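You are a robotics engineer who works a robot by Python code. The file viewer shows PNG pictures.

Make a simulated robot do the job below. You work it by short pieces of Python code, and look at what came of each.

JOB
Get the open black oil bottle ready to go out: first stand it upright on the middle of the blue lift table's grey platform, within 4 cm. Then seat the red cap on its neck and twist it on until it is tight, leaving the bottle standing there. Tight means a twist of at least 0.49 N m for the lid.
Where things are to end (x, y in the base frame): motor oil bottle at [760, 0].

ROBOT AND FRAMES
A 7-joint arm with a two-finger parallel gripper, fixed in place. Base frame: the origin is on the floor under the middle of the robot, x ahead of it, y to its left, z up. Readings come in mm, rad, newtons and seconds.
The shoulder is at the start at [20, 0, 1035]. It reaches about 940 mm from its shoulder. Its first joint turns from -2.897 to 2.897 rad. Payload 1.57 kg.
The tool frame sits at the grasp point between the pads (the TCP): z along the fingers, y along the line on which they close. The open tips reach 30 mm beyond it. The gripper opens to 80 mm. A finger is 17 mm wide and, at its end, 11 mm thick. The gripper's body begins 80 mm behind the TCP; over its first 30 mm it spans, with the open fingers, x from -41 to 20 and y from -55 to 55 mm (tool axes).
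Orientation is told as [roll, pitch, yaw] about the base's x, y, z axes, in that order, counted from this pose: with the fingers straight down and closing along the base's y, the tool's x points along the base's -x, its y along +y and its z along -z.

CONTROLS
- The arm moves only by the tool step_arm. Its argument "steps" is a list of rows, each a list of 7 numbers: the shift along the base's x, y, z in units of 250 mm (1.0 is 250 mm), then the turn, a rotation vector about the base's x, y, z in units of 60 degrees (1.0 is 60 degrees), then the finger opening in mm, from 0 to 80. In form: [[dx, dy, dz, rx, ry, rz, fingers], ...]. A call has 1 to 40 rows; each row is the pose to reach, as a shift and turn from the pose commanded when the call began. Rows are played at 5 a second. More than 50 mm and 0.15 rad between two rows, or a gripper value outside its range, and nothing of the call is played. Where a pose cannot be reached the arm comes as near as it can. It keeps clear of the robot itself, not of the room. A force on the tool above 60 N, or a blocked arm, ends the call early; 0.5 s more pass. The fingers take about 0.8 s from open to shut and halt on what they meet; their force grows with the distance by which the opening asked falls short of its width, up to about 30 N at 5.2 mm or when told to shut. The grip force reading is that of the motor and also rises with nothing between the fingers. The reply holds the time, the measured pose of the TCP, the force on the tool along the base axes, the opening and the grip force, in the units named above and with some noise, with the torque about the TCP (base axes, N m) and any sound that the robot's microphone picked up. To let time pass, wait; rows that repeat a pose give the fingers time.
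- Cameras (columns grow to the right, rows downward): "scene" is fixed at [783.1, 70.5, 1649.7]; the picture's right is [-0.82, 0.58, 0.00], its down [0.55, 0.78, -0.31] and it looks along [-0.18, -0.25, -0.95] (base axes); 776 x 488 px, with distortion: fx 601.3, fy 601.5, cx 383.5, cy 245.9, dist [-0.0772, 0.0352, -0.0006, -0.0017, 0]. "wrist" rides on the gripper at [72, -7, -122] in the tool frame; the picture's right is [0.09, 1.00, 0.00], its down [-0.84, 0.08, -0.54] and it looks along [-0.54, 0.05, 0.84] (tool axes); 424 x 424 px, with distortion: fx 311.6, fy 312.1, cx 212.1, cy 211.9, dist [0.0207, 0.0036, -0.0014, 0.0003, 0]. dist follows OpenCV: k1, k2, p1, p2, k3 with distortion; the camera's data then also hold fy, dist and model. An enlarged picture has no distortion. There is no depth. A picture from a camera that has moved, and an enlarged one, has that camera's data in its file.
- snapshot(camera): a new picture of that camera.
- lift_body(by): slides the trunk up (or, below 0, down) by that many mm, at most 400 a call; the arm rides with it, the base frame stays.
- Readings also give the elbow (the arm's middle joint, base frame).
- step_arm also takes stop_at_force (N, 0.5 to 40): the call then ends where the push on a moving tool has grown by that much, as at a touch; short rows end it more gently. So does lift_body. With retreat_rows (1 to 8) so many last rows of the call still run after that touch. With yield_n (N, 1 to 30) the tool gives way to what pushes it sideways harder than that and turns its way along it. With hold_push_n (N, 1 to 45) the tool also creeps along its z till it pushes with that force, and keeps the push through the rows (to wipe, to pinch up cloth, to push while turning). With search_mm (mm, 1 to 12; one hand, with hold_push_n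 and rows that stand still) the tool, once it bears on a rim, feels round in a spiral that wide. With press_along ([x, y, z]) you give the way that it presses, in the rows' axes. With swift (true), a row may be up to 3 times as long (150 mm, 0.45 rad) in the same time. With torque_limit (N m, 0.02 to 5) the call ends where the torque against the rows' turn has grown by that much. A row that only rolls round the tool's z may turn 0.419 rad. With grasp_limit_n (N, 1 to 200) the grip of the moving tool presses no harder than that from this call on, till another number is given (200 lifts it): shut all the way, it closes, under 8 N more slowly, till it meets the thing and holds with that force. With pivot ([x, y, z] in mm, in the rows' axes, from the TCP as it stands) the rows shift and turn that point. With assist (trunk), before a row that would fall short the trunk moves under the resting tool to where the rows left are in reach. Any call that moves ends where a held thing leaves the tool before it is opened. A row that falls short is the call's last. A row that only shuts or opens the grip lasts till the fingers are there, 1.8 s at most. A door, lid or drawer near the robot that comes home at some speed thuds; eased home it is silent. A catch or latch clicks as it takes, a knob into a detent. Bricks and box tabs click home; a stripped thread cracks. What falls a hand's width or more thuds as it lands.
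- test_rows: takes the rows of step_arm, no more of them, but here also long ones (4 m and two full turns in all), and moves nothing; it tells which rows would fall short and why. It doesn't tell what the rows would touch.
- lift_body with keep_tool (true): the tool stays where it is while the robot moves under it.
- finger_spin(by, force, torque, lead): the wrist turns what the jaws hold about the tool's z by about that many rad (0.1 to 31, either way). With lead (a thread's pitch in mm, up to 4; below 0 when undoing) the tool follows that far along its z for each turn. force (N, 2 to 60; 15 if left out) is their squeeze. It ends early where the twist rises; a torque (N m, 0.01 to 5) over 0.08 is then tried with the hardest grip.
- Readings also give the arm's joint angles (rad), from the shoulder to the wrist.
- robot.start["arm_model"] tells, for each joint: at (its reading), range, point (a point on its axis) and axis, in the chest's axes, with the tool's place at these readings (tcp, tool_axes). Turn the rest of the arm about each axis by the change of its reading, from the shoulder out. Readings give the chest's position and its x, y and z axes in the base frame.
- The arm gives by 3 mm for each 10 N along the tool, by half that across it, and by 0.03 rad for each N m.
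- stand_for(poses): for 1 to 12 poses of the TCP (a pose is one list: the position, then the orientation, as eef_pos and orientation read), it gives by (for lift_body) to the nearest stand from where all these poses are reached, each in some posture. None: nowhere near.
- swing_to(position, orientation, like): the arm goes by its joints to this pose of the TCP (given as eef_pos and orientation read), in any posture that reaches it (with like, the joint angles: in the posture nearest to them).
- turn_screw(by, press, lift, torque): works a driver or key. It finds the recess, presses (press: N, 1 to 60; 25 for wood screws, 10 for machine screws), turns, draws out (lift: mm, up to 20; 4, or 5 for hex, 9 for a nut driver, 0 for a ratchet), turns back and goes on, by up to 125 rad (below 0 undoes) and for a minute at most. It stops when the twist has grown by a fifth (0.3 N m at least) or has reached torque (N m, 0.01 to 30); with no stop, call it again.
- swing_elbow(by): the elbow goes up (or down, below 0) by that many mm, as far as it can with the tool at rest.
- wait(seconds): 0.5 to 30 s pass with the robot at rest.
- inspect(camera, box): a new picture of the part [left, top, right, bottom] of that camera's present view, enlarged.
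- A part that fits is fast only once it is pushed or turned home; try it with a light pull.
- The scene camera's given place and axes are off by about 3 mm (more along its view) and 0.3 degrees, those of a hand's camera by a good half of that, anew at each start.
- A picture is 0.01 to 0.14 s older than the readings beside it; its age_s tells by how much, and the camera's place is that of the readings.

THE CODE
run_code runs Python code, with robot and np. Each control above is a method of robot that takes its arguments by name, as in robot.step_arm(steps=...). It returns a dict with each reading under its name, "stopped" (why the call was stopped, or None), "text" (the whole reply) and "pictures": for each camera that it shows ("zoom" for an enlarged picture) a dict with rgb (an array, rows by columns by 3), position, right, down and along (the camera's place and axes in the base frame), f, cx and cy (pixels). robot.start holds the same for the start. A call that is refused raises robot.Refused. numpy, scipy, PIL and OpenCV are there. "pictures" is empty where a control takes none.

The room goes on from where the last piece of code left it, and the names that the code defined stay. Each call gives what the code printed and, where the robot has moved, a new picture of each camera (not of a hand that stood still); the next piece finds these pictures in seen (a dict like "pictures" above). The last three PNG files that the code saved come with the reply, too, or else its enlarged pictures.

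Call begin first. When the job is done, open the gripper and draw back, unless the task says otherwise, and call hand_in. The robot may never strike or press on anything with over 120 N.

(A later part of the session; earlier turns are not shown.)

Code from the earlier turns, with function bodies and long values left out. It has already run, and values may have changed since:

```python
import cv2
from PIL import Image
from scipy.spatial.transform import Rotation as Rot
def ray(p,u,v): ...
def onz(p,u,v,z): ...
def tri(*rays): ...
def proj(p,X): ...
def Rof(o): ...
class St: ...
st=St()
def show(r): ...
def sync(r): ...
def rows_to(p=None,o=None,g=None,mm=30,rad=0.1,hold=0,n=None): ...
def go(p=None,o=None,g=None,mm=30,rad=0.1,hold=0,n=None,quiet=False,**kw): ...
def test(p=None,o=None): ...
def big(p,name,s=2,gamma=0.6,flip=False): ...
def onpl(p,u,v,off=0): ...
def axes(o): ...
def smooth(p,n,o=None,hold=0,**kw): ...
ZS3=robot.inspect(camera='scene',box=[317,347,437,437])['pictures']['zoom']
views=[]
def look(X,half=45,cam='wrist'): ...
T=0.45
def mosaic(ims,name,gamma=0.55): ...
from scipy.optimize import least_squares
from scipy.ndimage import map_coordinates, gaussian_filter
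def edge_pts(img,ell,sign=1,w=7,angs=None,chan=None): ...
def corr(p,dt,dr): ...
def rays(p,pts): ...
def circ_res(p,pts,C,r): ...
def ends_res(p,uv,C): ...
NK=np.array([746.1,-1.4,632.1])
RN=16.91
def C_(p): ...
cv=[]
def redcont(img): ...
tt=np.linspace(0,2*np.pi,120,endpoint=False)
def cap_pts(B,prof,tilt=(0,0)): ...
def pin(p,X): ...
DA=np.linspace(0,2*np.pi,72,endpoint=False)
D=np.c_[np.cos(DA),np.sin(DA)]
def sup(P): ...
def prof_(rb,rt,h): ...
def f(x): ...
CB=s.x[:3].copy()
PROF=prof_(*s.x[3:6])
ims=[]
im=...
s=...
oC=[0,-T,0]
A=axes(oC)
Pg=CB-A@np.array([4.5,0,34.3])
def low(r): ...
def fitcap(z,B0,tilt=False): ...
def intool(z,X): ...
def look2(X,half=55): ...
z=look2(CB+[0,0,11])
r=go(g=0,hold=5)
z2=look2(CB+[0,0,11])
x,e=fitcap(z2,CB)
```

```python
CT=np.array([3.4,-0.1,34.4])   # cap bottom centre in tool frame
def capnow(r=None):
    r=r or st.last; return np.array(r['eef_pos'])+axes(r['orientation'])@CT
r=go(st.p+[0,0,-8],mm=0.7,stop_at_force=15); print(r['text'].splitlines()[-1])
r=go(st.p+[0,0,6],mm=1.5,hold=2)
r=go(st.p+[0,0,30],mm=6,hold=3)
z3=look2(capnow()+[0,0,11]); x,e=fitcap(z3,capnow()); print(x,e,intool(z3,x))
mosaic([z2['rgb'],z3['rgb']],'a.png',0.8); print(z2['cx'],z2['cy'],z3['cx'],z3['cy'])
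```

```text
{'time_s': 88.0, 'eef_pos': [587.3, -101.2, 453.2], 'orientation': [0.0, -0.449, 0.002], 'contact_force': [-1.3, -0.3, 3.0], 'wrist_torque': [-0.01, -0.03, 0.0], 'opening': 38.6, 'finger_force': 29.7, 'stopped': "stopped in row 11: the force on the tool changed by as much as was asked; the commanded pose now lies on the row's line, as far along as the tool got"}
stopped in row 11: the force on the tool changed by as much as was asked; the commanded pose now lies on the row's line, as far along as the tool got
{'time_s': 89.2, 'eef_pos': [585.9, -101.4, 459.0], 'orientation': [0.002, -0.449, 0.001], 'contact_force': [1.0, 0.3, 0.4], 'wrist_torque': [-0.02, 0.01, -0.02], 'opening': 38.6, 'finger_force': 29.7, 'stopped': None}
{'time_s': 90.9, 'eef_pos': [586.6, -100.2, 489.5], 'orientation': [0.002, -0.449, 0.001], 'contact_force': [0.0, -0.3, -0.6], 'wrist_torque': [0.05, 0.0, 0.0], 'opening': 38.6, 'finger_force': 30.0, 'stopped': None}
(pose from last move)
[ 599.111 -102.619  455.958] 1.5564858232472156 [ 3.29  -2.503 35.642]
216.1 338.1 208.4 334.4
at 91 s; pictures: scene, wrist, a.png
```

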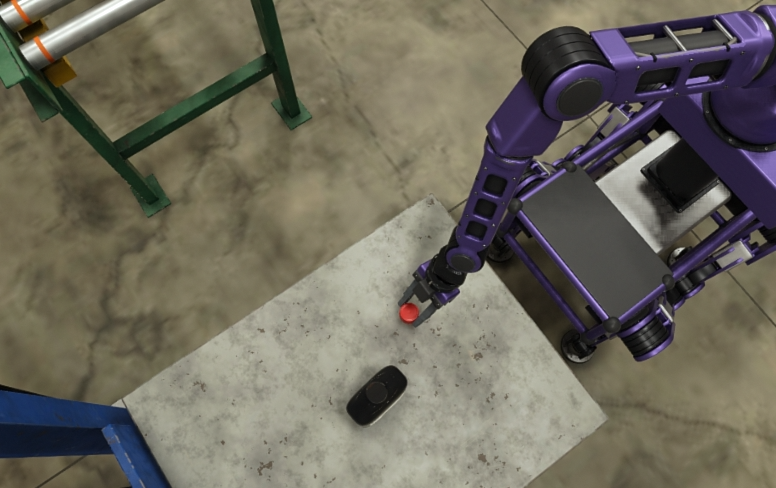

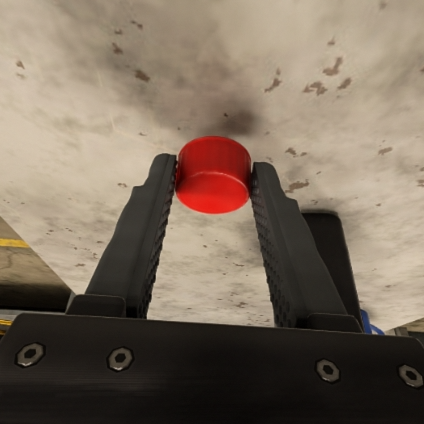

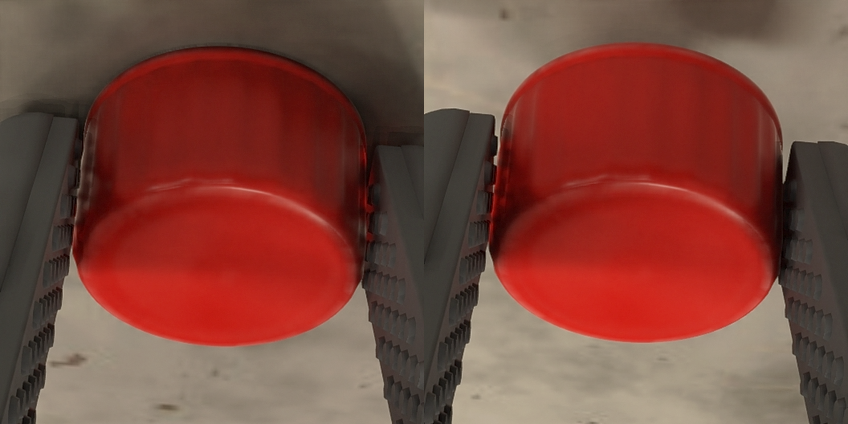

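```python
def settle(t=0.8):
    r=robot.wait(seconds=t); st.last=r; return r
def camtool(z): 
    A=axes(z['ori']); return A.T@(z['position']-np.array(z['eef']))
for q in views+cv+[z,z2,z3]: print(camtool(q))
def tcp_for(B,a): return np.array(B)-axes([0,-T,a])@CT
go([600,-95,700],oC,mm=25)
A0=0.9
go(tcp_for(NK+[0,0,40],A0),[0,-T,A0],mm=15,rad=0.08)
r=go(tcp_for(NK+[0,0,15],A0),mm=6,hold=2,stop_at_force=3)
r=settle(); print(r['text']); print(capnow())
z=look2(NK+[0,0,15],60); print(camtool(z))
x,e=fitcap(z,capnow()); print(x,e,intool(z,x))
im=z['rgb'].copy(); im=(255*(im/255.)**0.6).astype(np.uint8)
for u,w in pin(C_(z),cap_pts(NK,[(RN,0)]))[::3]: cv2.circle(im,(int(round(u)),int(round(w))),1,(0,255,0),-1)
Image.fromarray(im).resize((848,848),Image.BICUBIC).save('a.png')
```

```text
[  72.106   -7.828 -121.456]
[  71.727   -5.535 -122.146]
[  72.348   -7.201 -122.301]
Traceback (most recent call last):
  File "code26", line 5, in <module>
    for q in views+cv+[z,z2,z3]: print(camtool(q))
                                       ~~~~~~~^^^
  File "code26", line 4, in camtool
    A=axes(z['ori']); return A.T@(z['position']-np.array(z['eef']))
  File "code9", line 9, in axes
    R=(o if isinstance(o,Rot) else Rof(o)).as_matrix()@R0; return R
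                                   ~~~^^^
  File "code3", line 3, in Rof
    def Rof(o): return Rot.from_euler('xyz',o)
                       ~~~~~~~~~~~~~~^^^^^^^^^
ValueError: Expected `angles` to be at most 2-dimensional with width equal to number of axes specified, got () for shape
at 91 s; pictures: none, as the robot has not moved
```

```python
def tcp_for(B,a): return np.array(B)-axes([0,-T,a])@CT
go([600,-95,700],oC,mm=25)
A0=0.9
go(tcp_for(NK+[0,0,40],A0),[0,-T,A0],mm=15,rad=0.08)
r=go(tcp_for(NK+[0,0,15],A0),mm=6,hold=2,stop_at_force=3)
r=settle(); print(r['text']); print(capnow())
z=look2(NK+[0,0,15],60); print(camtool(z))
x,e=fitcap(z,capnow()); print(x,e,intool(z,x))
def overlay(z,name='a.png',N=None):
    im=z['rgb'].copy(); im=(255*(im/255.)**0.6).astype(np.uint8)
    im=np.array(Image.fromarray(im).resize((848,848),Image.BICUBIC))
    for u,w in pin(C_(z),cap_pts(NK if N is None else N,[(RN,0)]))[::3]: cv2.circle(im,(int(round(2*u+.5)),int(round(2*w+.5))),1,(0,255,0),-1)
    Image.fromarray(im).save(name)
overlay(z)
```

```text
{'time_s': 93.3, 'eef_pos': [599.9, -94.5, 699.0], 'orientation': [0.0, -0.449, 0.001], 'contact_force': [0.4, -0.2, 0.2], 'wrist_torque': [0.0, -0.03, 0.0], 'opening': 38.6, 'finger_force': 30.1, 'stopped': None}
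{'time_s': 96.2, 'eef_pos': [737.6, -10.6, 703.6], 'orientation': [-0.003, -0.453, 0.899], 'contact_force': [-0.1, 0.6, 1.0], 'wrist_torque': [0.0, -0.01, 0.03], 'opening': 38.6, 'finger_force': 29.9, 'stopped': None}
{'time_s': 97.7, 'eef_pos': [738.2, -10.1, 679.8], 'orientation': [-0.002, -0.452, 0.898], 'contact_force': [-0.4, -0.5, 0.3], 'wrist_torque': [0.0, 0.0, -0.02], 'opening': 38.6, 'finger_force': 30.2, 'stopped': None}
time_s: 98.5
eef_pos: [738.2, -10.1, 680.0]
orientation: [-0.002, -0.452, 0.898]
contact_force: [0.3, -0.6, -0.7]
mean force: [-0.21, -0.3, -0.39]
wrist_torque: [-0.01, -0.01, 0.0]
opening: 38.6
finger_force: 30.3
joint angles: [0.182, 1.29, 0.115, 0.901, 0.412, 0.764, -1.333]
elbow: [369.8, -59.0, 1052.4]
trunk travel left (down, up): [-4.0, 111.0]
chest position: [0.5, 0.5, 988.8]
chest axes: [[1.0, 0.0, 0.0], [0.0, 1.0, 0.0], [0.0, 0.0, 1.0]]
[745.789  -0.847 647.57 ]
(pose from last move)
[  72.874   -5.698 -122.745]
[745.129  -1.472 648.435] 0.8325494132972334 [ 3.832  0.025 33.228]
at 99 s; pictures: scene, wrist, a.png
```

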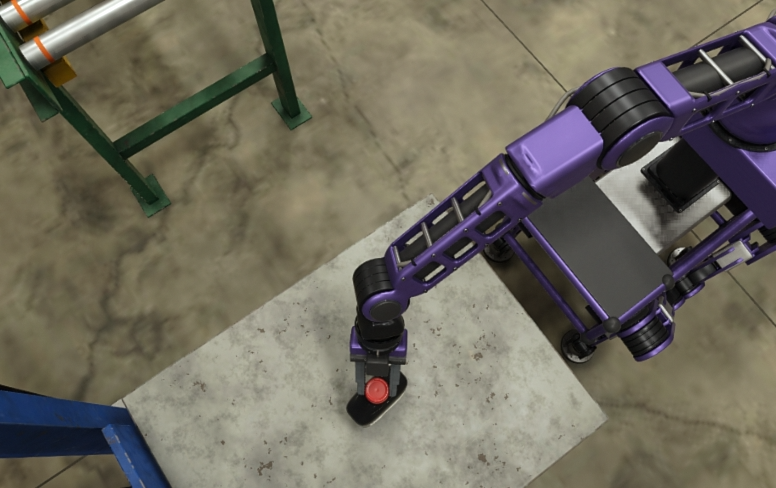

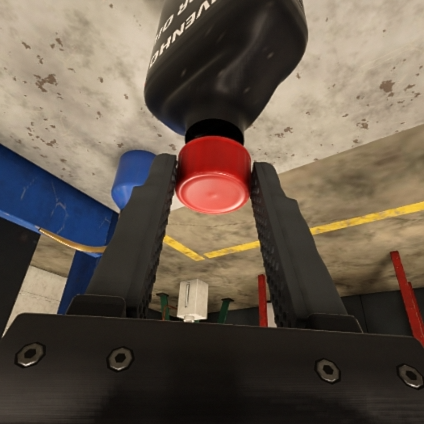

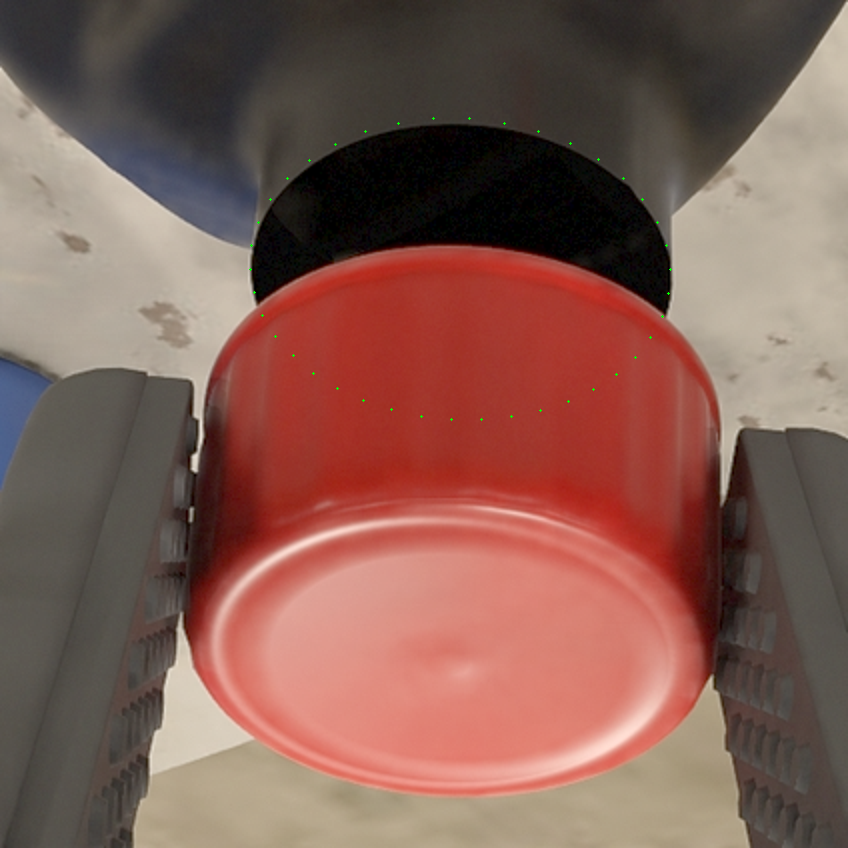

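```python
BOX=[342,367,412,417]
def sc(): return robot.inspect(camera='scene',box=BOX)['pictures']['zoom']
# neck in the scene camera's own frame
g=gaussian_filter((ZS3['rgb'].mean(2)/255.)**0.5,0.8)
Image.fromarray((255*(ZS3['rgb'][163:323,306:466]/255.)**0.5).astype(np.uint8)).resize((800,800),Image.BICUBIC).save('b.png')
zs=sc(); 
c=redcont(zs['rgb']); su=sup(c)+0.5
s=least_squares(lambda x:sup(pin(zs,cap_pts(np.r_[x[:2],648],[(r*x[2],h) for r,h in PROF])))-su,[749,3,1],loss='soft_l1'); print('cap scene',s.x,np.std(s.fun))
print('neck scene',onz(ZS3,385.5,243,632))
big(zs,'a.png',1,0.7)
pts=edge_pts(z['rgb'],((230,136),(105,75),0.05),w=4,angs=np.linspace(np.pi*0.97,2.04*np.pi,50))
s=least_squares(lambda x:circ_res(C_(z),pts,x,RN),NK,loss='soft_l1',f_scale=0.1); print('neck wrist',s.x,len(pts))
s=least_squares(lambda x:circ_res(C_(z),pts,np.r_[x,632.1],RN),NK[:2],loss='soft_l1',f_scale=0.1); print('neck wrist fixed z',s.x)
```

```text
cap scene [747.988   2.772   1.013] 1.095896549968152
neck scene [748.998   2.947 632.   ]
neck wrist [746.096  -1.183 632.556] 50
neck wrist fixed z [746.327  -0.863]
at 99 s; pictures: b.png, a.png
```

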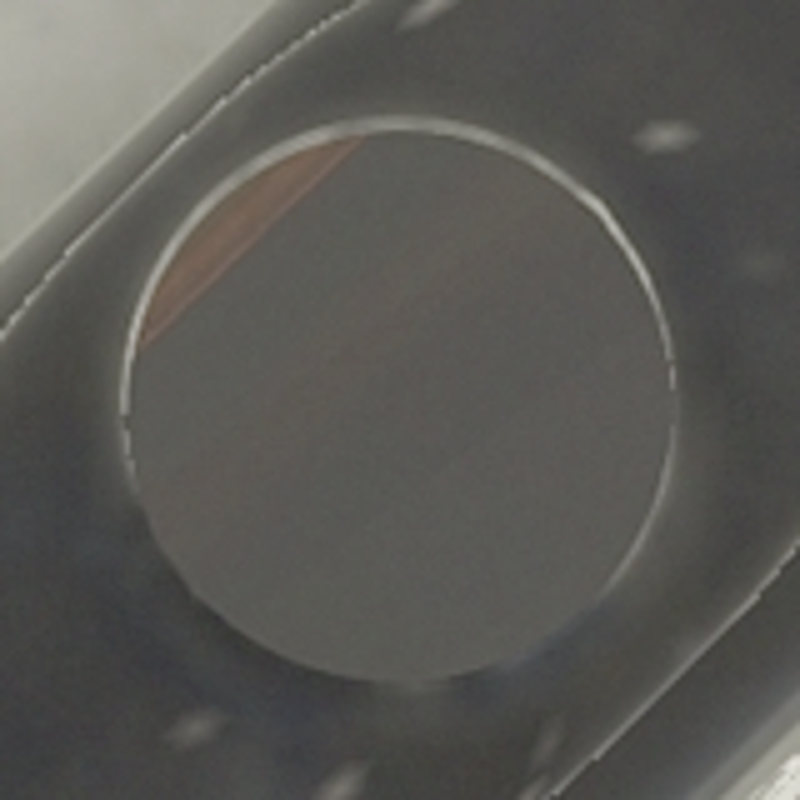

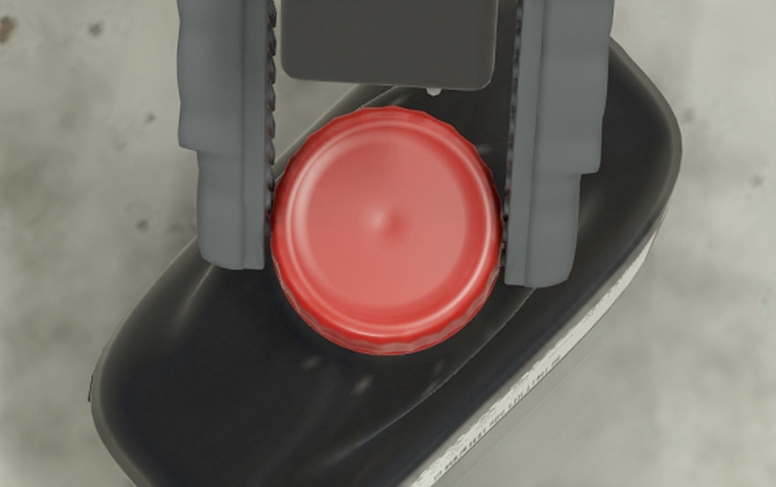

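```python
NS=onz(ZS3,385.8,243.5,632); print(NS)
def capscene(zb):
    zs=sc(); su=sup(redcont(zs['rgb']))+0.5
    s=least_squares(lambda x:sup(pin(zs,cap_pts(np.r_[x[:2],zb],[(r*x[2],h) for r,h in PROF])))-su,[749,3,1],loss='soft_l1')
    return s.x[:2]-NS[:2],s.x[2],np.std(s.fun),zs
r=go(st.p+[1.0,0.25,-12],mm=3,hold=2,stop_at_force=3); r=settle(); print(capnow())
d,k,e,zs=capscene(capnow()[2]); print(d,k,e)
z=look2(NK+[0,0,8],60); x,e=fitcap(z,capnow()); print(x,e); overlay(z)
```

```text
[749.009   3.124 632.   ]
{'time_s': 100.1, 'eef_pos': [738.6, -9.7, 667.0], 'orientation': [-0.002, -0.452, 0.898], 'contact_force': [0.2, 0.1, -0.1], 'wrist_torque': [-0.03, -0.03, 0.03], 'opening': 38.6, 'finger_force': 29.9, 'stopped': None}
[746.189  -0.447 634.77 ]
[-0.046 -0.91 ] 1.0147762026668319 1.0552845061595777
(pose from last move)
[748.309  -2.224 634.437] 0.829354549168047
at 101 s; pictures: scene, wrist, a.png
```

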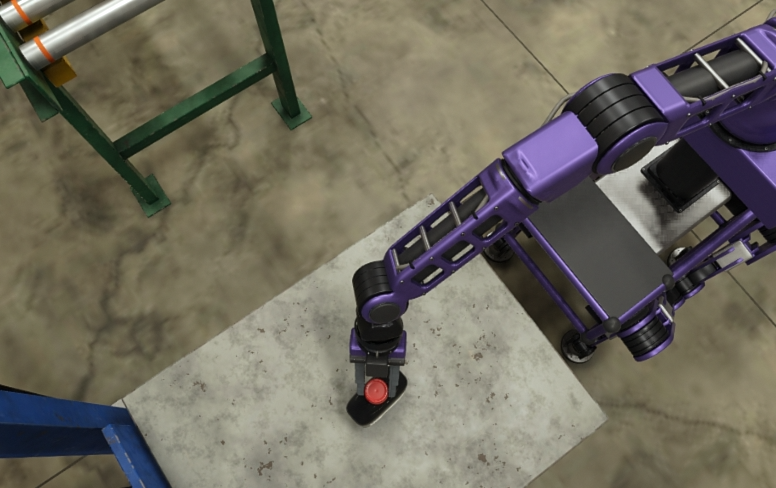

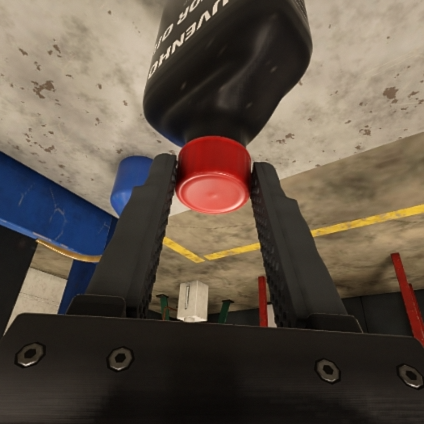

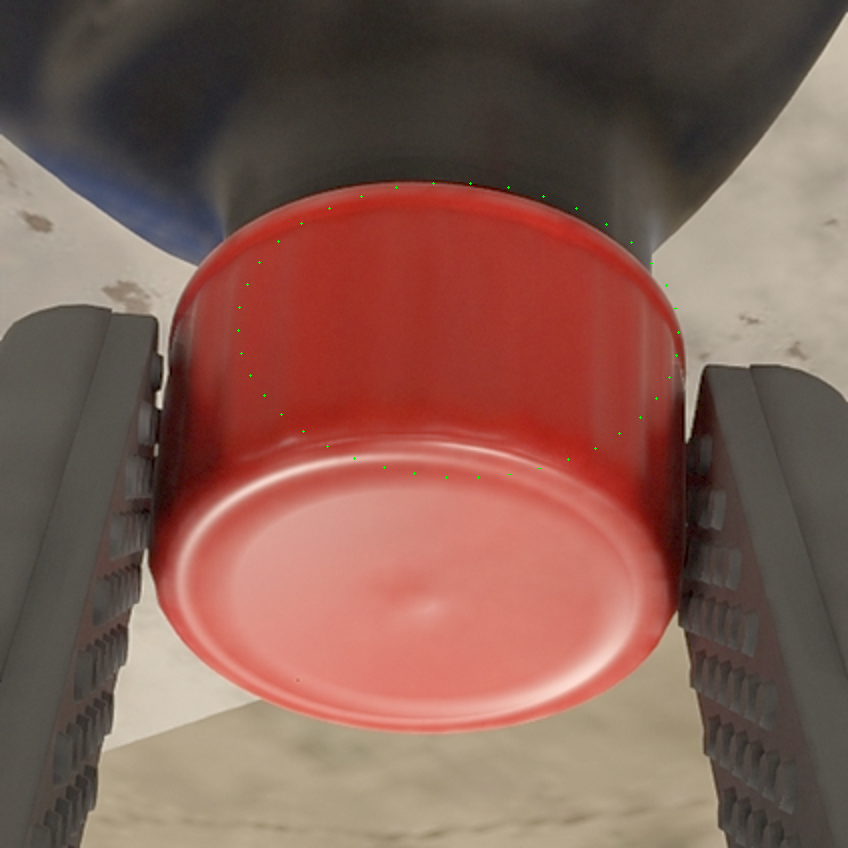

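```python
r=go(st.p+[0,0.8,0],n=1,hold=2); 
d,k,e,zs=capscene(capnow()[2]); print(d)
r=go(st.p+[0,0,-22],mm=0.8,stop_at_force=3); r=settle(); show(r); print(capnow(),r['mean force'])
d,k,e,zs=capscene(capnow()[2]); print(d,k,e)
z=look2(capnow()+[0,0,5],60); overlay(z)
```

```text
{'time_s': 101.6, 'eef_pos': [739.9, -9.6, 667.1], 'orientation': [-0.002, -0.452, 0.898], 'contact_force': [-0.3, 0.9, -0.8], 'wrist_torque': [0.0, 0.0, -0.04], 'opening': 38.6, 'finger_force': 30.3, 'stopped': None}
[ 0.499 -0.016]
{'time_s': 104.0, 'eef_pos': [738.5, -9.9, 659.6], 'orientation': [0.007, -0.452, 0.895], 'contact_force': [-1.7, 0.3, 0.3], 'wrist_torque': [-0.04, 0.04, -0.02], 'opening': 38.6, 'finger_force': 29.8, 'stopped': "stopped in row 9: the force on the tool changed by as much as was asked; the commanded pose now lies on the row's line, as far along as the tool got"}
{'time_s': 104.8, 'eef_pos': [738.5, -10.0, 659.6], 'orientation': [0.007, -0.452, 0.895], 'contact_force': [-0.9, 0.8, 0.3], 'wrist_torque': [-0.03, 0.04, -0.01], 'opening': 38.6, 'finger_force': 30.0, 'stopped': None}
[745.875  -0.576 627.17 ] [-1.4, 0.22, 0.57]
[-0.129  0.05 ] 1.0171450276669793 1.0922337224914205
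(pose from last move)
at 105 s; pictures: scene, wrist, a.png
```

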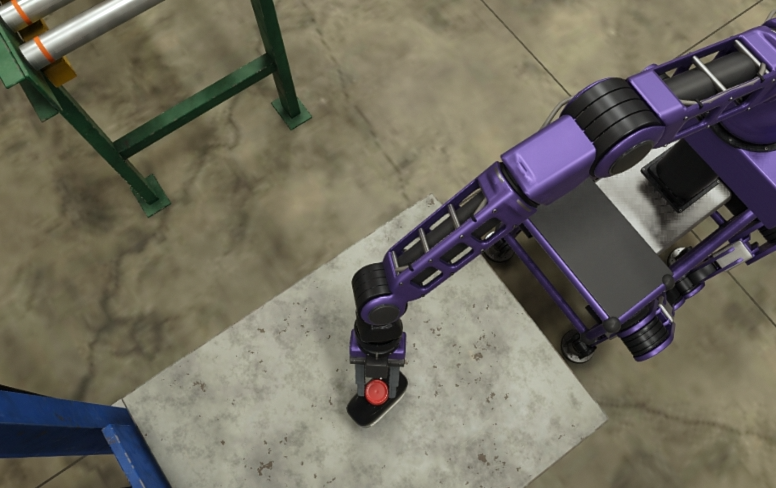

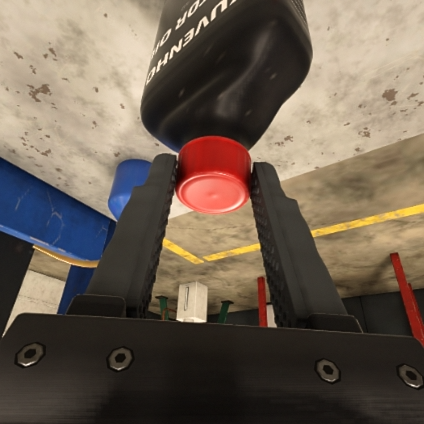

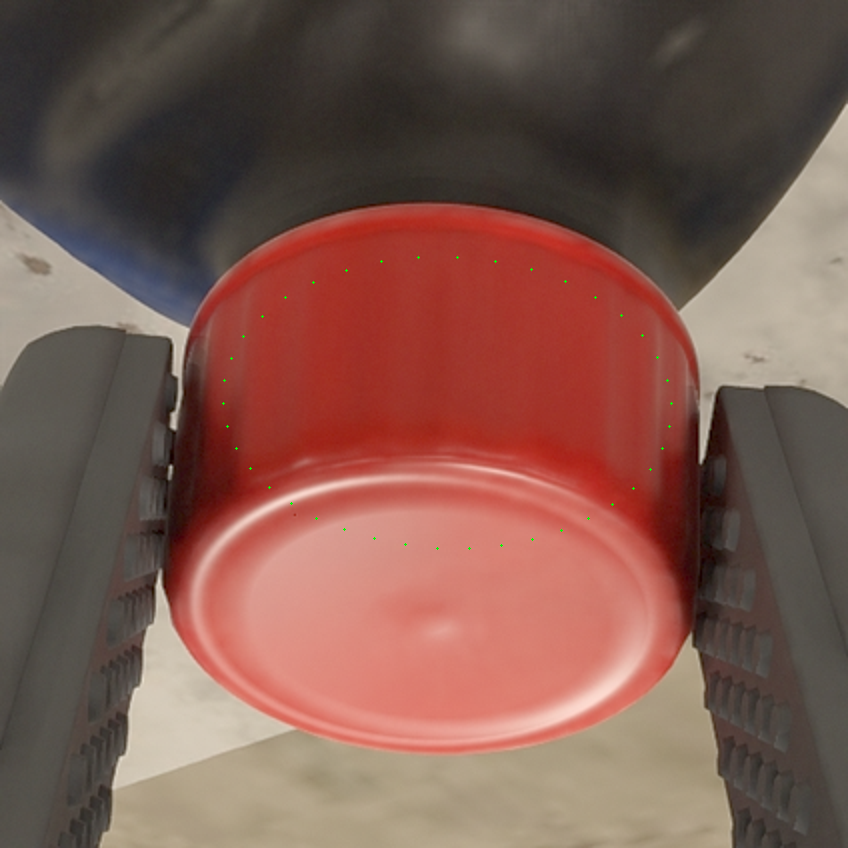

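```python
r=go(st.p+[0,0,-14],mm=0.7,stop_at_force=8); r=settle(); show(r); print(capnow(),r['mean force'])
d,k,e,zs=capscene(capnow()[2]); print(d,k,e)
z=look2(capnow()+[0,0,5],60); overlay(z)
```

```text
{'time_s': 106.8, 'eef_pos': [738.8, -10.0, 659.7], 'orientation': [0.007, -0.452, 0.895], 'contact_force': [-0.6, 0.0, 3.0], 'wrist_torque': [-0.02, 0.06, 0.03], 'opening': 38.6, 'finger_force': 30.2, 'stopped': "stopped in row 8: the force on the tool changed by as much as was asked; the commanded pose now lies on the row's line, as far along as the tool got"}
{'time_s': 107.6, 'eef_pos': [738.8, -10.0, 659.6], 'orientation': [0.007, -0.452, 0.895], 'contact_force': [-1.6, 0.7, 2.2], 'wrist_torque': [-0.05, 0.04, 0.02], 'opening': 38.6, 'finger_force': 30.0, 'stopped': None}
[746.175  -0.576 627.17 ] [-1.31, -0.01, 2.47]
[0.178 0.05 ] 1.0166614186886294 1.050666506840767
(pose from last move)
at 108 s; pictures: scene, wrist, a.png
```

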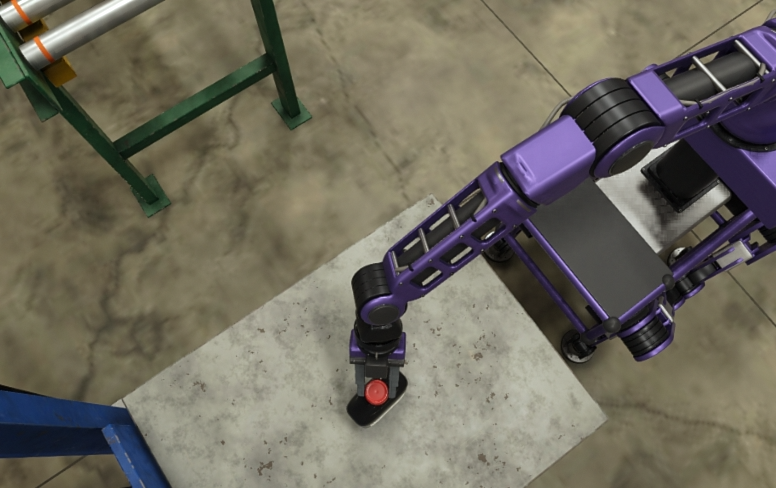

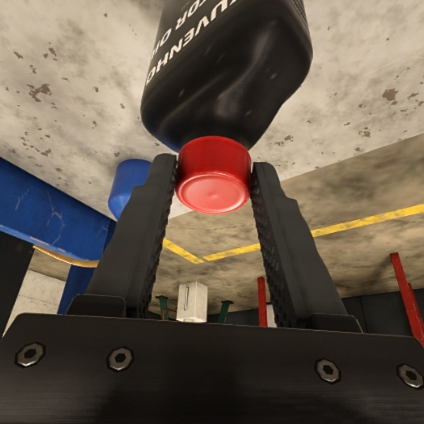

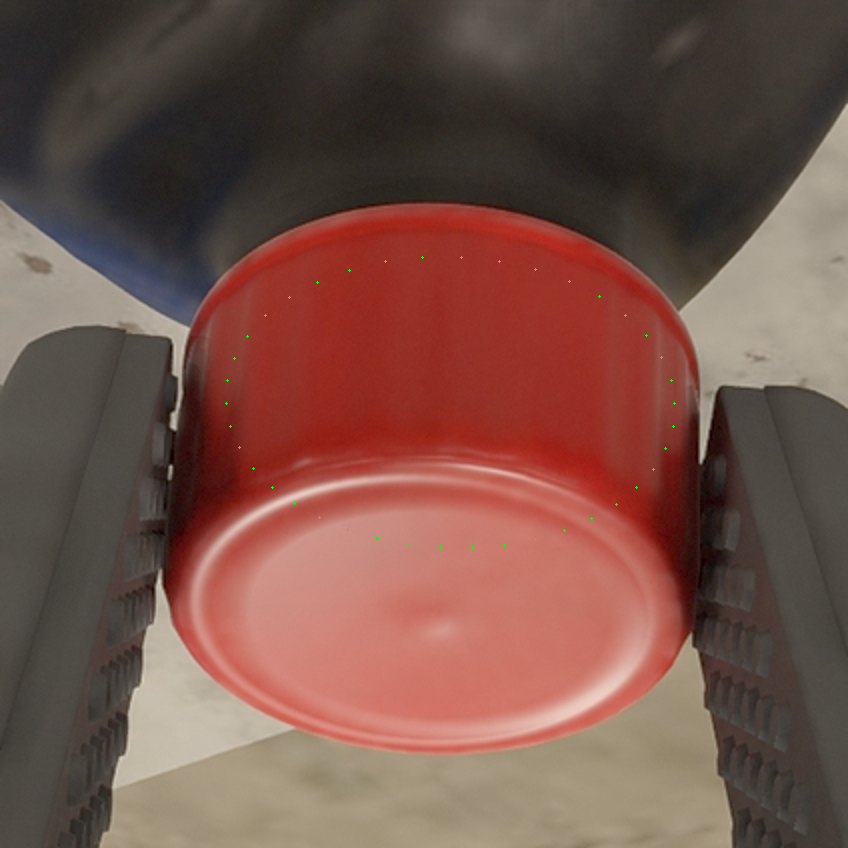

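```python
BB=[307,342,447,447]
def bottle_pose():
    zb=robot.inspect(camera='scene',box=BB)['pictures']['zoom']; return zb
def turn(da,push=6,tl=0.25,step=0.05,hold=0):
    n=int(np.ceil(abs(da)/step))
    rows=[[0,0,0,0,0,float(da*i/n/(np.pi/3)),0] for i in range(1,n+1)]; rows+=[rows[-1]]*hold
    piv=axes(st.last['orientation'])@CT
    kw=dict(steps=rows,pivot=[float(x) for x in piv])
    if tl: kw['torque_limit']=tl
    if push: kw.update(hold_push_n=push,press_along=[0,0,-1])
    r=robot.step_arm(**kw); sync(r); st.g=0
    show(r); print('cap',capnow(r),'Tz about cap',tz(r)); return r
def tz(r):
    piv=axes(r['orientation'])@CT/1000; F=np.array(r.get('mean force') or r['contact_force'])
    return r['wrist_torque'][2]-np.cross(piv,F)[2]
r=turn(-0.6); print(r['text'])
r=turn(-0.6)
zb=bottle_pose(); big(zb,'a.png',1,0.7)
```

```text
{'time_s': 110.4, 'eef_pos': [737.0, -3.7, 660.7], 'orientation': [-0.001, -0.454, 0.3], 'contact_force': [1.3, -0.2, 4.5], 'wrist_torque': [0.01, 0.06, 0.06], 'opening': 38.6, 'finger_force': 29.8, 'stopped': None}
cap [748.533  -0.273 628.294] Tz about cap 0.06676176208247796
time_s: 110.4
eef_pos: [737.0, -3.7, 660.7]
orientation: [-0.001, -0.454, 0.3]
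contact_force: [1.3, -0.2, 4.5]
wrist_torque: [0.01, 0.06, 0.06]
opening: 38.6
finger_force: 29.8
joint angles: [0.014, 1.206, -0.072, 1.148, 0.548, 0.407, -0.792]
elbow: [369.2, -3.5, 1084.8]
joints allow a turn about the tool's z of: [4.014, -3.142]
trunk travel left (down, up): [-4.0, 111.0]
chest position: [0.2, 0.6, 988.8]
chest axes: [[1.0, 0.0, 0.0004], [0.0, 1.0, -0.0002], [-0.0004, 0.0002, 1.0]]
{'time_s': 113.3, 'eef_pos': [736.3, 3.5, 660.5], 'orientation': [-0.001, -0.454, -0.303], 'contact_force': [-0.6, -0.4, 4.9], 'wrist_torque': [-0.01, 0.15, 0.04], 'opening': 38.6, 'finger_force': 29.8, 'stopped': None}
cap [747.743  -0.218 628.094] Tz about cap 0.04680800055345216
at 113 s; pictures: scene, wrist, a.png
```

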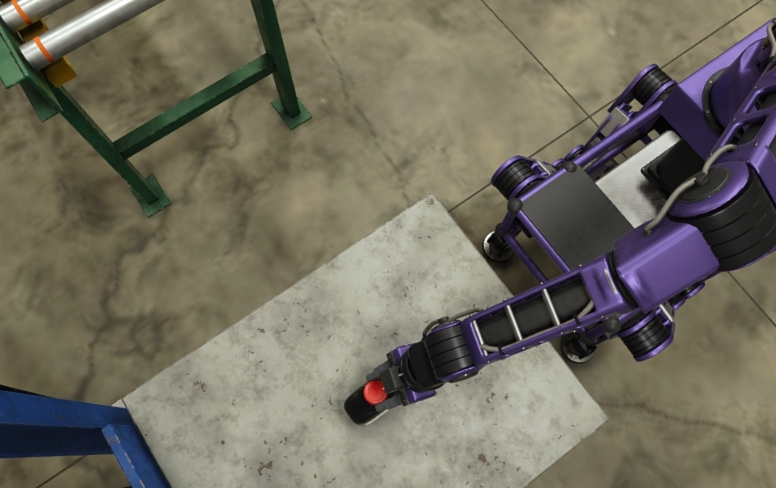

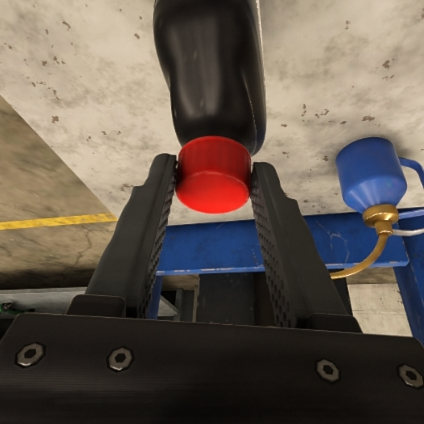

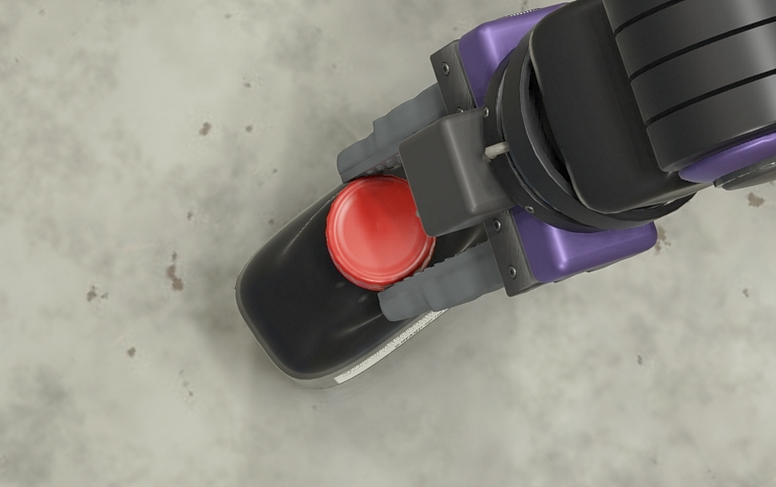

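```python
def dark_cont(z,th=62):
    g=gaussian_filter(z['rgb'].mean(2),0.8); m=(g<th).astype(np.uint8)
    m=cv2.morphologyEx(m,cv2.MORPH_CLOSE,np.ones((3,3),np.uint8))
    return np.vstack([c[:,0] for c in cv2.findContours(m,cv2.RETR_EXTERNAL,cv2.CHAIN_APPROX_NONE)[0] if len(c)>100]).astype(float)
def toz(z,pts,h):
    w=rays(z,pts); return (z['position']+w*((h-z['position'][2])/w[:,2])[:,None])[:,:2]
P=toz(ZS3,dark_cont(ZS3),562).astype(np.float32); M=cv2.moments(P)
y0=0.5*np.arctan2(2*M['mu11'],M['mu20']-M['mu02']); c0=np.array([M['m10'],M['m01']])/M['m00']; print(c0,np.degrees(y0))
def R2(a): return np.array([[np.cos(a),-np.sin(a)],[np.sin(a),np.cos(a)]])
Q=(P-c0)@R2(y0); ang=np.arctan2(Q[:,1],Q[:,0]); o=np.argsort(ang); ANG=ang[o]; RAD=np.linalg.norm(Q,axis=1)[o]
def bfit(zb,draw=None):
    pts=dark_cont(zb); X=toz(zb,pts,562); X=X[(np.linalg.norm(X-c0,axis=1)<75)&(np.linalg.norm(X-c0,axis=1)>25)]
    def res(x):
        q=(X-x[:2])@R2(x[2]); return np.linalg.norm(q,axis=1)-np.interp(np.arctan2(q[:,1],q[:,0]),ANG,RAD,period=2*np.pi)
    best=max((( (abs(res([c0[0]+dx,c0[1]+dy,a]))<0.8).sum(),c0[0]+dx,c0[1]+dy,a) for a in np.radians(np.arange(-90,90,2)) for dx in range(-6,7,2) for dy in range(-6,7,2)))
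    s=least_squares(res,best[1:],loss='cauchy',f_scale=0.4)
    print('bottle shift',s.x[:2]-c0,'yaw',np.degrees(s.x[2]),'inliers',(abs(s.fun)<0.8).sum())
    if draw:
        im=(255*(zb['rgb']/255.)**0.7).astype(np.uint8)
        q=np.c_[RAD*np.cos(ANG),RAD*np.sin(ANG)][::10]@R2(s.x[2]).T+s.x[:2]
        for u,w in pin(zb,np.c_[q,np.full(len(q),562)]): cv2.circle(im,(int(round(u)),int(round(w))),1,(0,255,0),-1)
        Image.fromarray(im).save(draw)
    return s.x
bfit(ZS3); bfit(zb,'a.png')
r=settle(1.0); print(r['mean force'],r['wrist_torque'],capnow())
```

```text
[749.076   2.969] 7.807329902562297
bottle shift [0.001 0.001] yaw 7.806254462467936 inliers 769
bottle shift [ 1.896 -1.686] yaw 2.9372280999658975 inliers 363
[0.87, 0.12, 4.75] [-0.02, 0.09, 0.02] [747.735  -0.241 628.094]
at 114 s; pictures: scene, wrist, a.png
```

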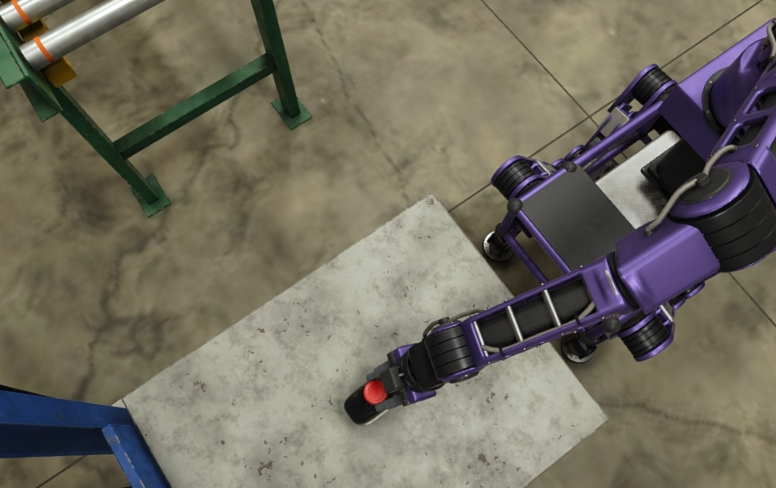

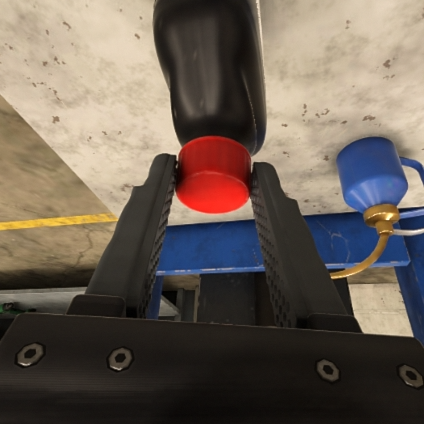

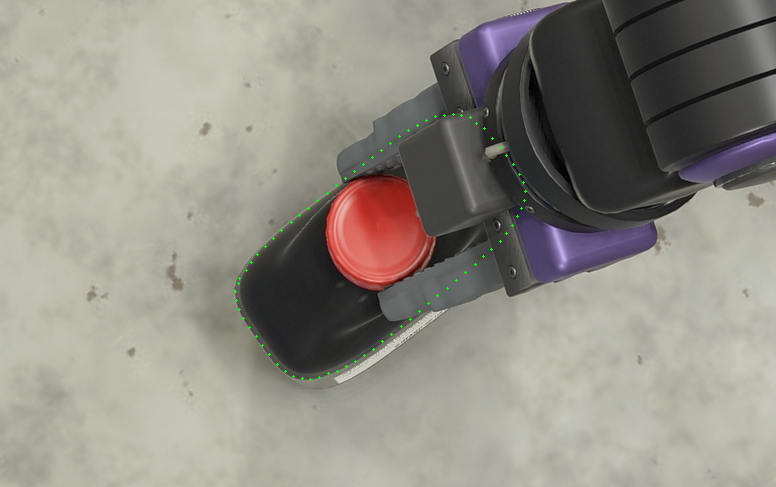

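```python
r=turn(-0.6,push=11)
bfit(bottle_pose())
r=go(st.p+[0,0,1.5],n=2,hold=1); print(r['contact_force'])
r=go(g=54,hold=3); r=settle(0.5)
zb=bottle_pose(); bfit(zb,'a.png')
d,k,e,zs=capscene(627); print(d,k,e)
z=look2(capnow()+[0,0,5],60); x,e=fitcap(z,capnow()); print(x,e,intool(z,x)); x,e=fitcap(z,capnow(),True); print(x,e); big(z,'b.png')
```

```text
{'time_s': 117.1, 'eef_pos': [741.1, 9.6, 660.0], 'orientation': [0.002, -0.455, -0.903], 'contact_force': [-0.9, -0.1, 9.6], 'wrist_torque': [-0.18, 0.04, 0.03], 'opening': 38.6, 'finger_force': 29.8, 'stopped': None}
cap [748.546   0.109 627.606] Tz about cap 0.03928686581952284
bottle shift [ 2.019 -0.308] yaw 0.5420028483250224 inliers 444
{'time_s': 117.7, 'eef_pos': [741.1, 9.4, 660.0], 'orientation': [0.002, -0.455, -0.904], 'contact_force': [-1.3, 1.4, 9.0], 'wrist_torque': [-0.07, 0.0, 0.04], 'opening': 38.6, 'finger_force': 30.5, 'stopped': None}
[-1.3, 1.4, 9.0]
{'time_s': 119.8, 'eef_pos': [741.1, 9.3, 660.2], 'orientation': [0.002, -0.455, -0.904], 'contact_force': [-0.2, -0.5, 0.2], 'wrist_torque': [-0.02, 0.01, 0.0], 'opening': 53.4, 'finger_force': 0.0, 'stopped': None}
bottle shift [ 1.973 -0.446] yaw 0.6561189131045241 inliers 337
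[ 1.991 -1.491] 0.997096976411421 6.153118306464452
(pose from last move)
[746.911  -1.33  627.561] 0.807028541443126 [ 3.568 -2.076 34.475]
[747.238  -1.678 627.362  -0.016  -0.015] 0.6958601171084893
at 120 s; pictures: scene, wrist, a.png, b.png
```

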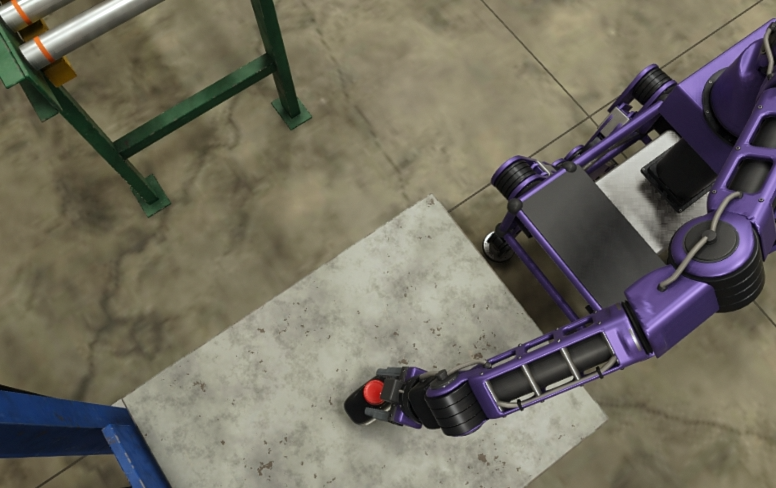

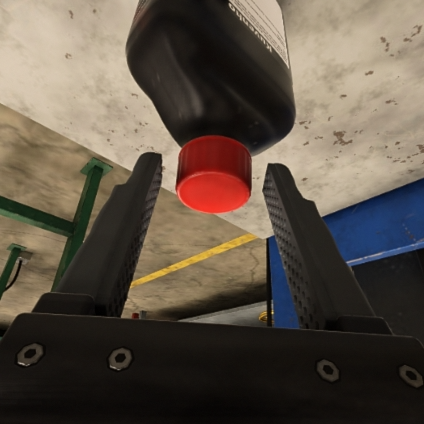

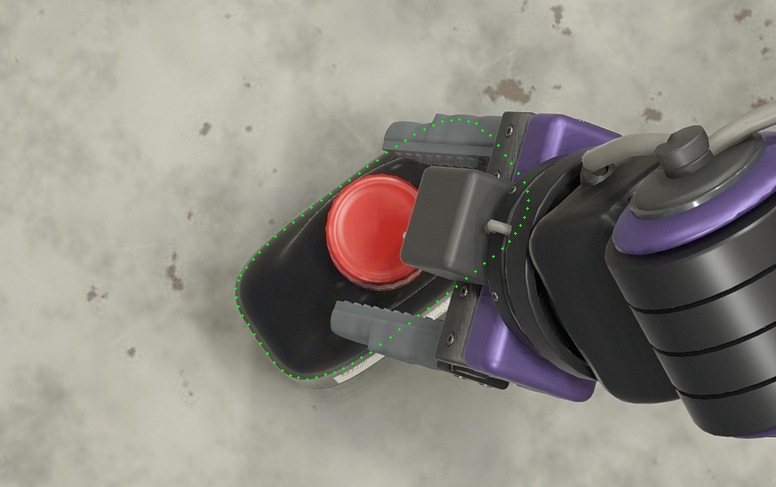

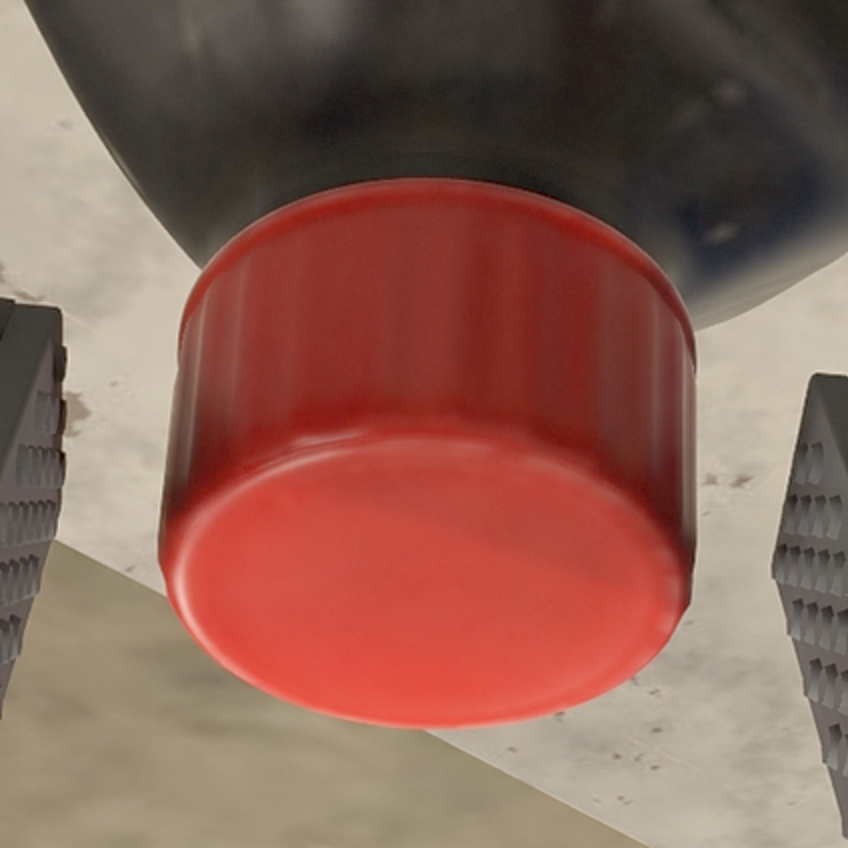

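```python
def camA(z): c=C_(z); return np.stack([c['right'],c['down'],c['along']],1),c['position']
def capcam(z,B0):
    x,e=fitcap(z,B0); A,o=camA(z); return A.T@(x-o),x,e
for q,b in [(z2,CB),(z3,CB+[0,0,35])]: print(capcam(q,b))
XREF=(capcam(z2,CB)[0]+capcam(z3,CB+[0,0,35])[0])/2
def offs(verbose=True):
    z=look(capnow()+[0,0,8],60); xc,x,e=capcam(z,capnow()); A,o=camA(z); d=A@(xc-XREF)
    if verbose: print('cap',x,'offset from held place',d,'fit',round(e,2))
    return d,x,z
offs()
def back(da,g=56):
    n=int(np.ceil(abs(da)/0.1))
    rows=[[0,0,0,0,0,float(da*i/n/(np.pi/3)),g] for i in range(1,n+1)]; rows+=[rows[-1]]*2
    piv=axes(st.last['orientation'])@CT
    r=robot.step_arm(steps=rows,pivot=[float(x) for x in piv]); sync(r); st.g=g; show(r); return r
r=back(1.8); r=settle(0.5)
d,x,z=offs(); print(capscene(627)[:3]); bfit(bottle_pose(),'a.png')
```

```text
(array([  1.096, -26.692, 169.28 ]), array([ 599.61 , -101.654,  420.948]), np.float64(2.1202559712403897))
(array([  1.079, -26.737, 169.485]), array([ 599.111, -102.619,  455.958]), np.float64(1.556485823472549))
cap [746.903  -1.335 627.576] offset from held place [-0.231  0.513 -0.04 ] fit 0.79
{'time_s': 124.3, 'eef_pos': [738.7, -9.6, 654.9], 'orientation': [0.0, -0.446, 0.9], 'contact_force': [-1.1, 0.3, 0.6], 'wrist_torque': [0.02, 0.02, -0.02], 'opening': 55.8, 'finger_force': 0.0, 'stopped': None}
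cap [749.318  -1.106 627.649] offset from held place [ 1.784 -1.041  4.538] fit 0.87
(array([ 1.75 , -0.914]), np.float64(1.0170224614538284), np.float64(0.5487590528577874))
bottle shift [ 2.053 -0.573] yaw 0.6645585516154597 inliers 462
at 125 s; pictures: scene, wrist, a.png
```

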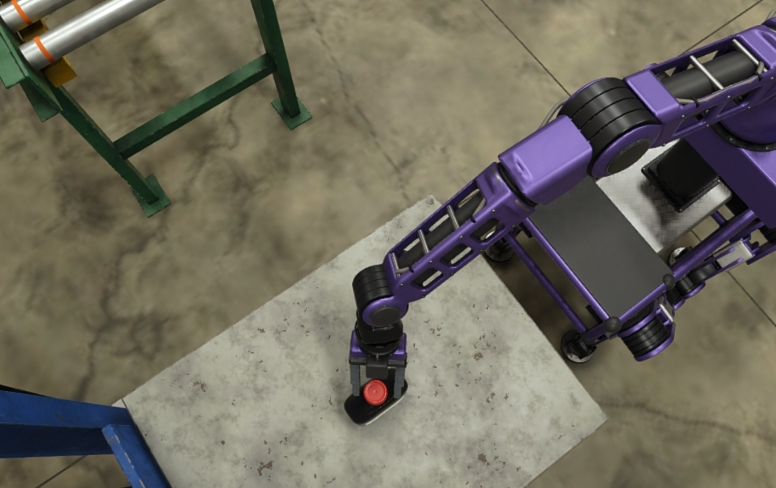

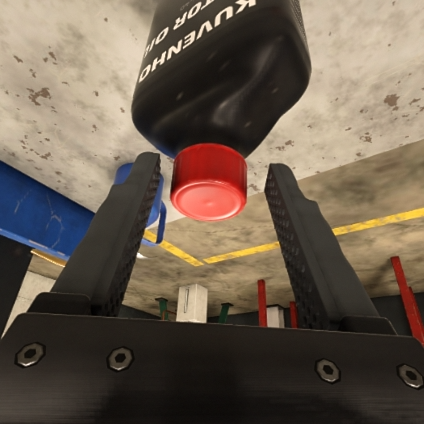

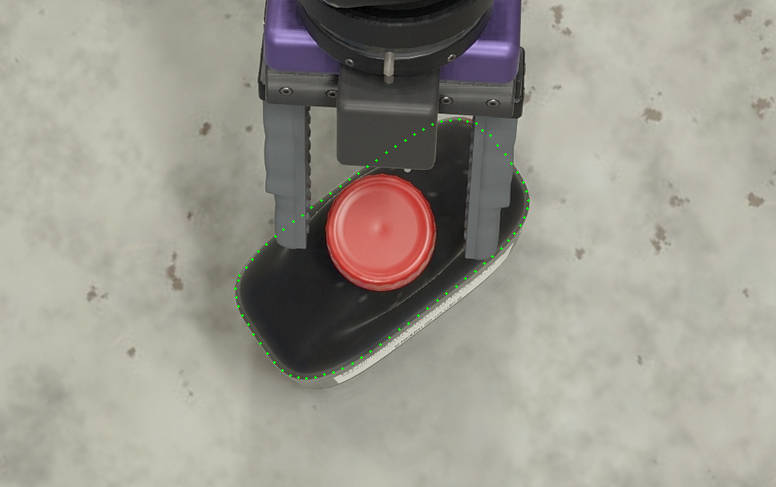

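```python
def centre(tol=0.6,maxit=4):
    for i in range(maxit):
        d,x,z=offs()
        if np.linalg.norm(d[:2])<tol and abs(d[2])<1.2: return d,x
        if np.linalg.norm(d)>12: raise Exception('far off')
        go(st.p+d,n=2,hold=2,quiet=True); sync(settle(0.5))
    return offs()[:2]
d,x=centre()
go(g=44,hold=1,quiet=True); r=go(g=0,hold=4); sync(r)
r=turn(-0.9,push=10,tl=0.2); bfit(bottle_pose())
if not r['stopped']:
    r=turn(-0.9,push=10,tl=0.2); bfit(bottle_pose(),'a.png')
```

```text
cap [749.309  -1.113 627.659] offset from held place [ 1.775 -1.048  4.548] fit 0.86
cap [749.477  -1.791 628.869] offset from held place [-0.072  0.267  0.187] fit 0.75
{'time_s': 128.4, 'eef_pos': [739.8, -10.2, 658.8], 'orientation': [0.0, -0.446, 0.898], 'contact_force': [-0.4, 1.1, -0.7], 'wrist_torque': [0.01, -0.02, 0.01], 'opening': 38.6, 'finger_force': 30.6, 'stopped': None}
{'time_s': 132.4, 'eef_pos': [737.3, 0.2, 660.5], 'orientation': [0.007, -0.452, 0.0], 'contact_force': [-2.7, 1.1, 11.3], 'wrist_torque': [0.17, 0.01, 0.05], 'opening': 38.6, 'finger_force': 30.6, 'stopped': None}
cap [749.266   0.341 628.07 ] Tz about cap 0.03645711050644784
bottle shift [3.833 0.128] yaw -2.547844901539692 inliers 425
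{'time_s': 136.4, 'eef_pos': [741.0, 9.2, 658.5], 'orientation': [0.01, -0.456, -0.905], 'contact_force': [-1.0, 2.5, 11.6], 'wrist_torque': [0.02, 0.1, 0.07], 'opening': 38.6, 'finger_force': 30.2, 'stopped': None}
cap [748.663  -0.161 626.118] Tz about cap 0.06020374248421262
bottle shift [3.807 0.478] yaw -3.1441018988533522 inliers 437
at 136 s; pictures: scene, wrist, a.png
```

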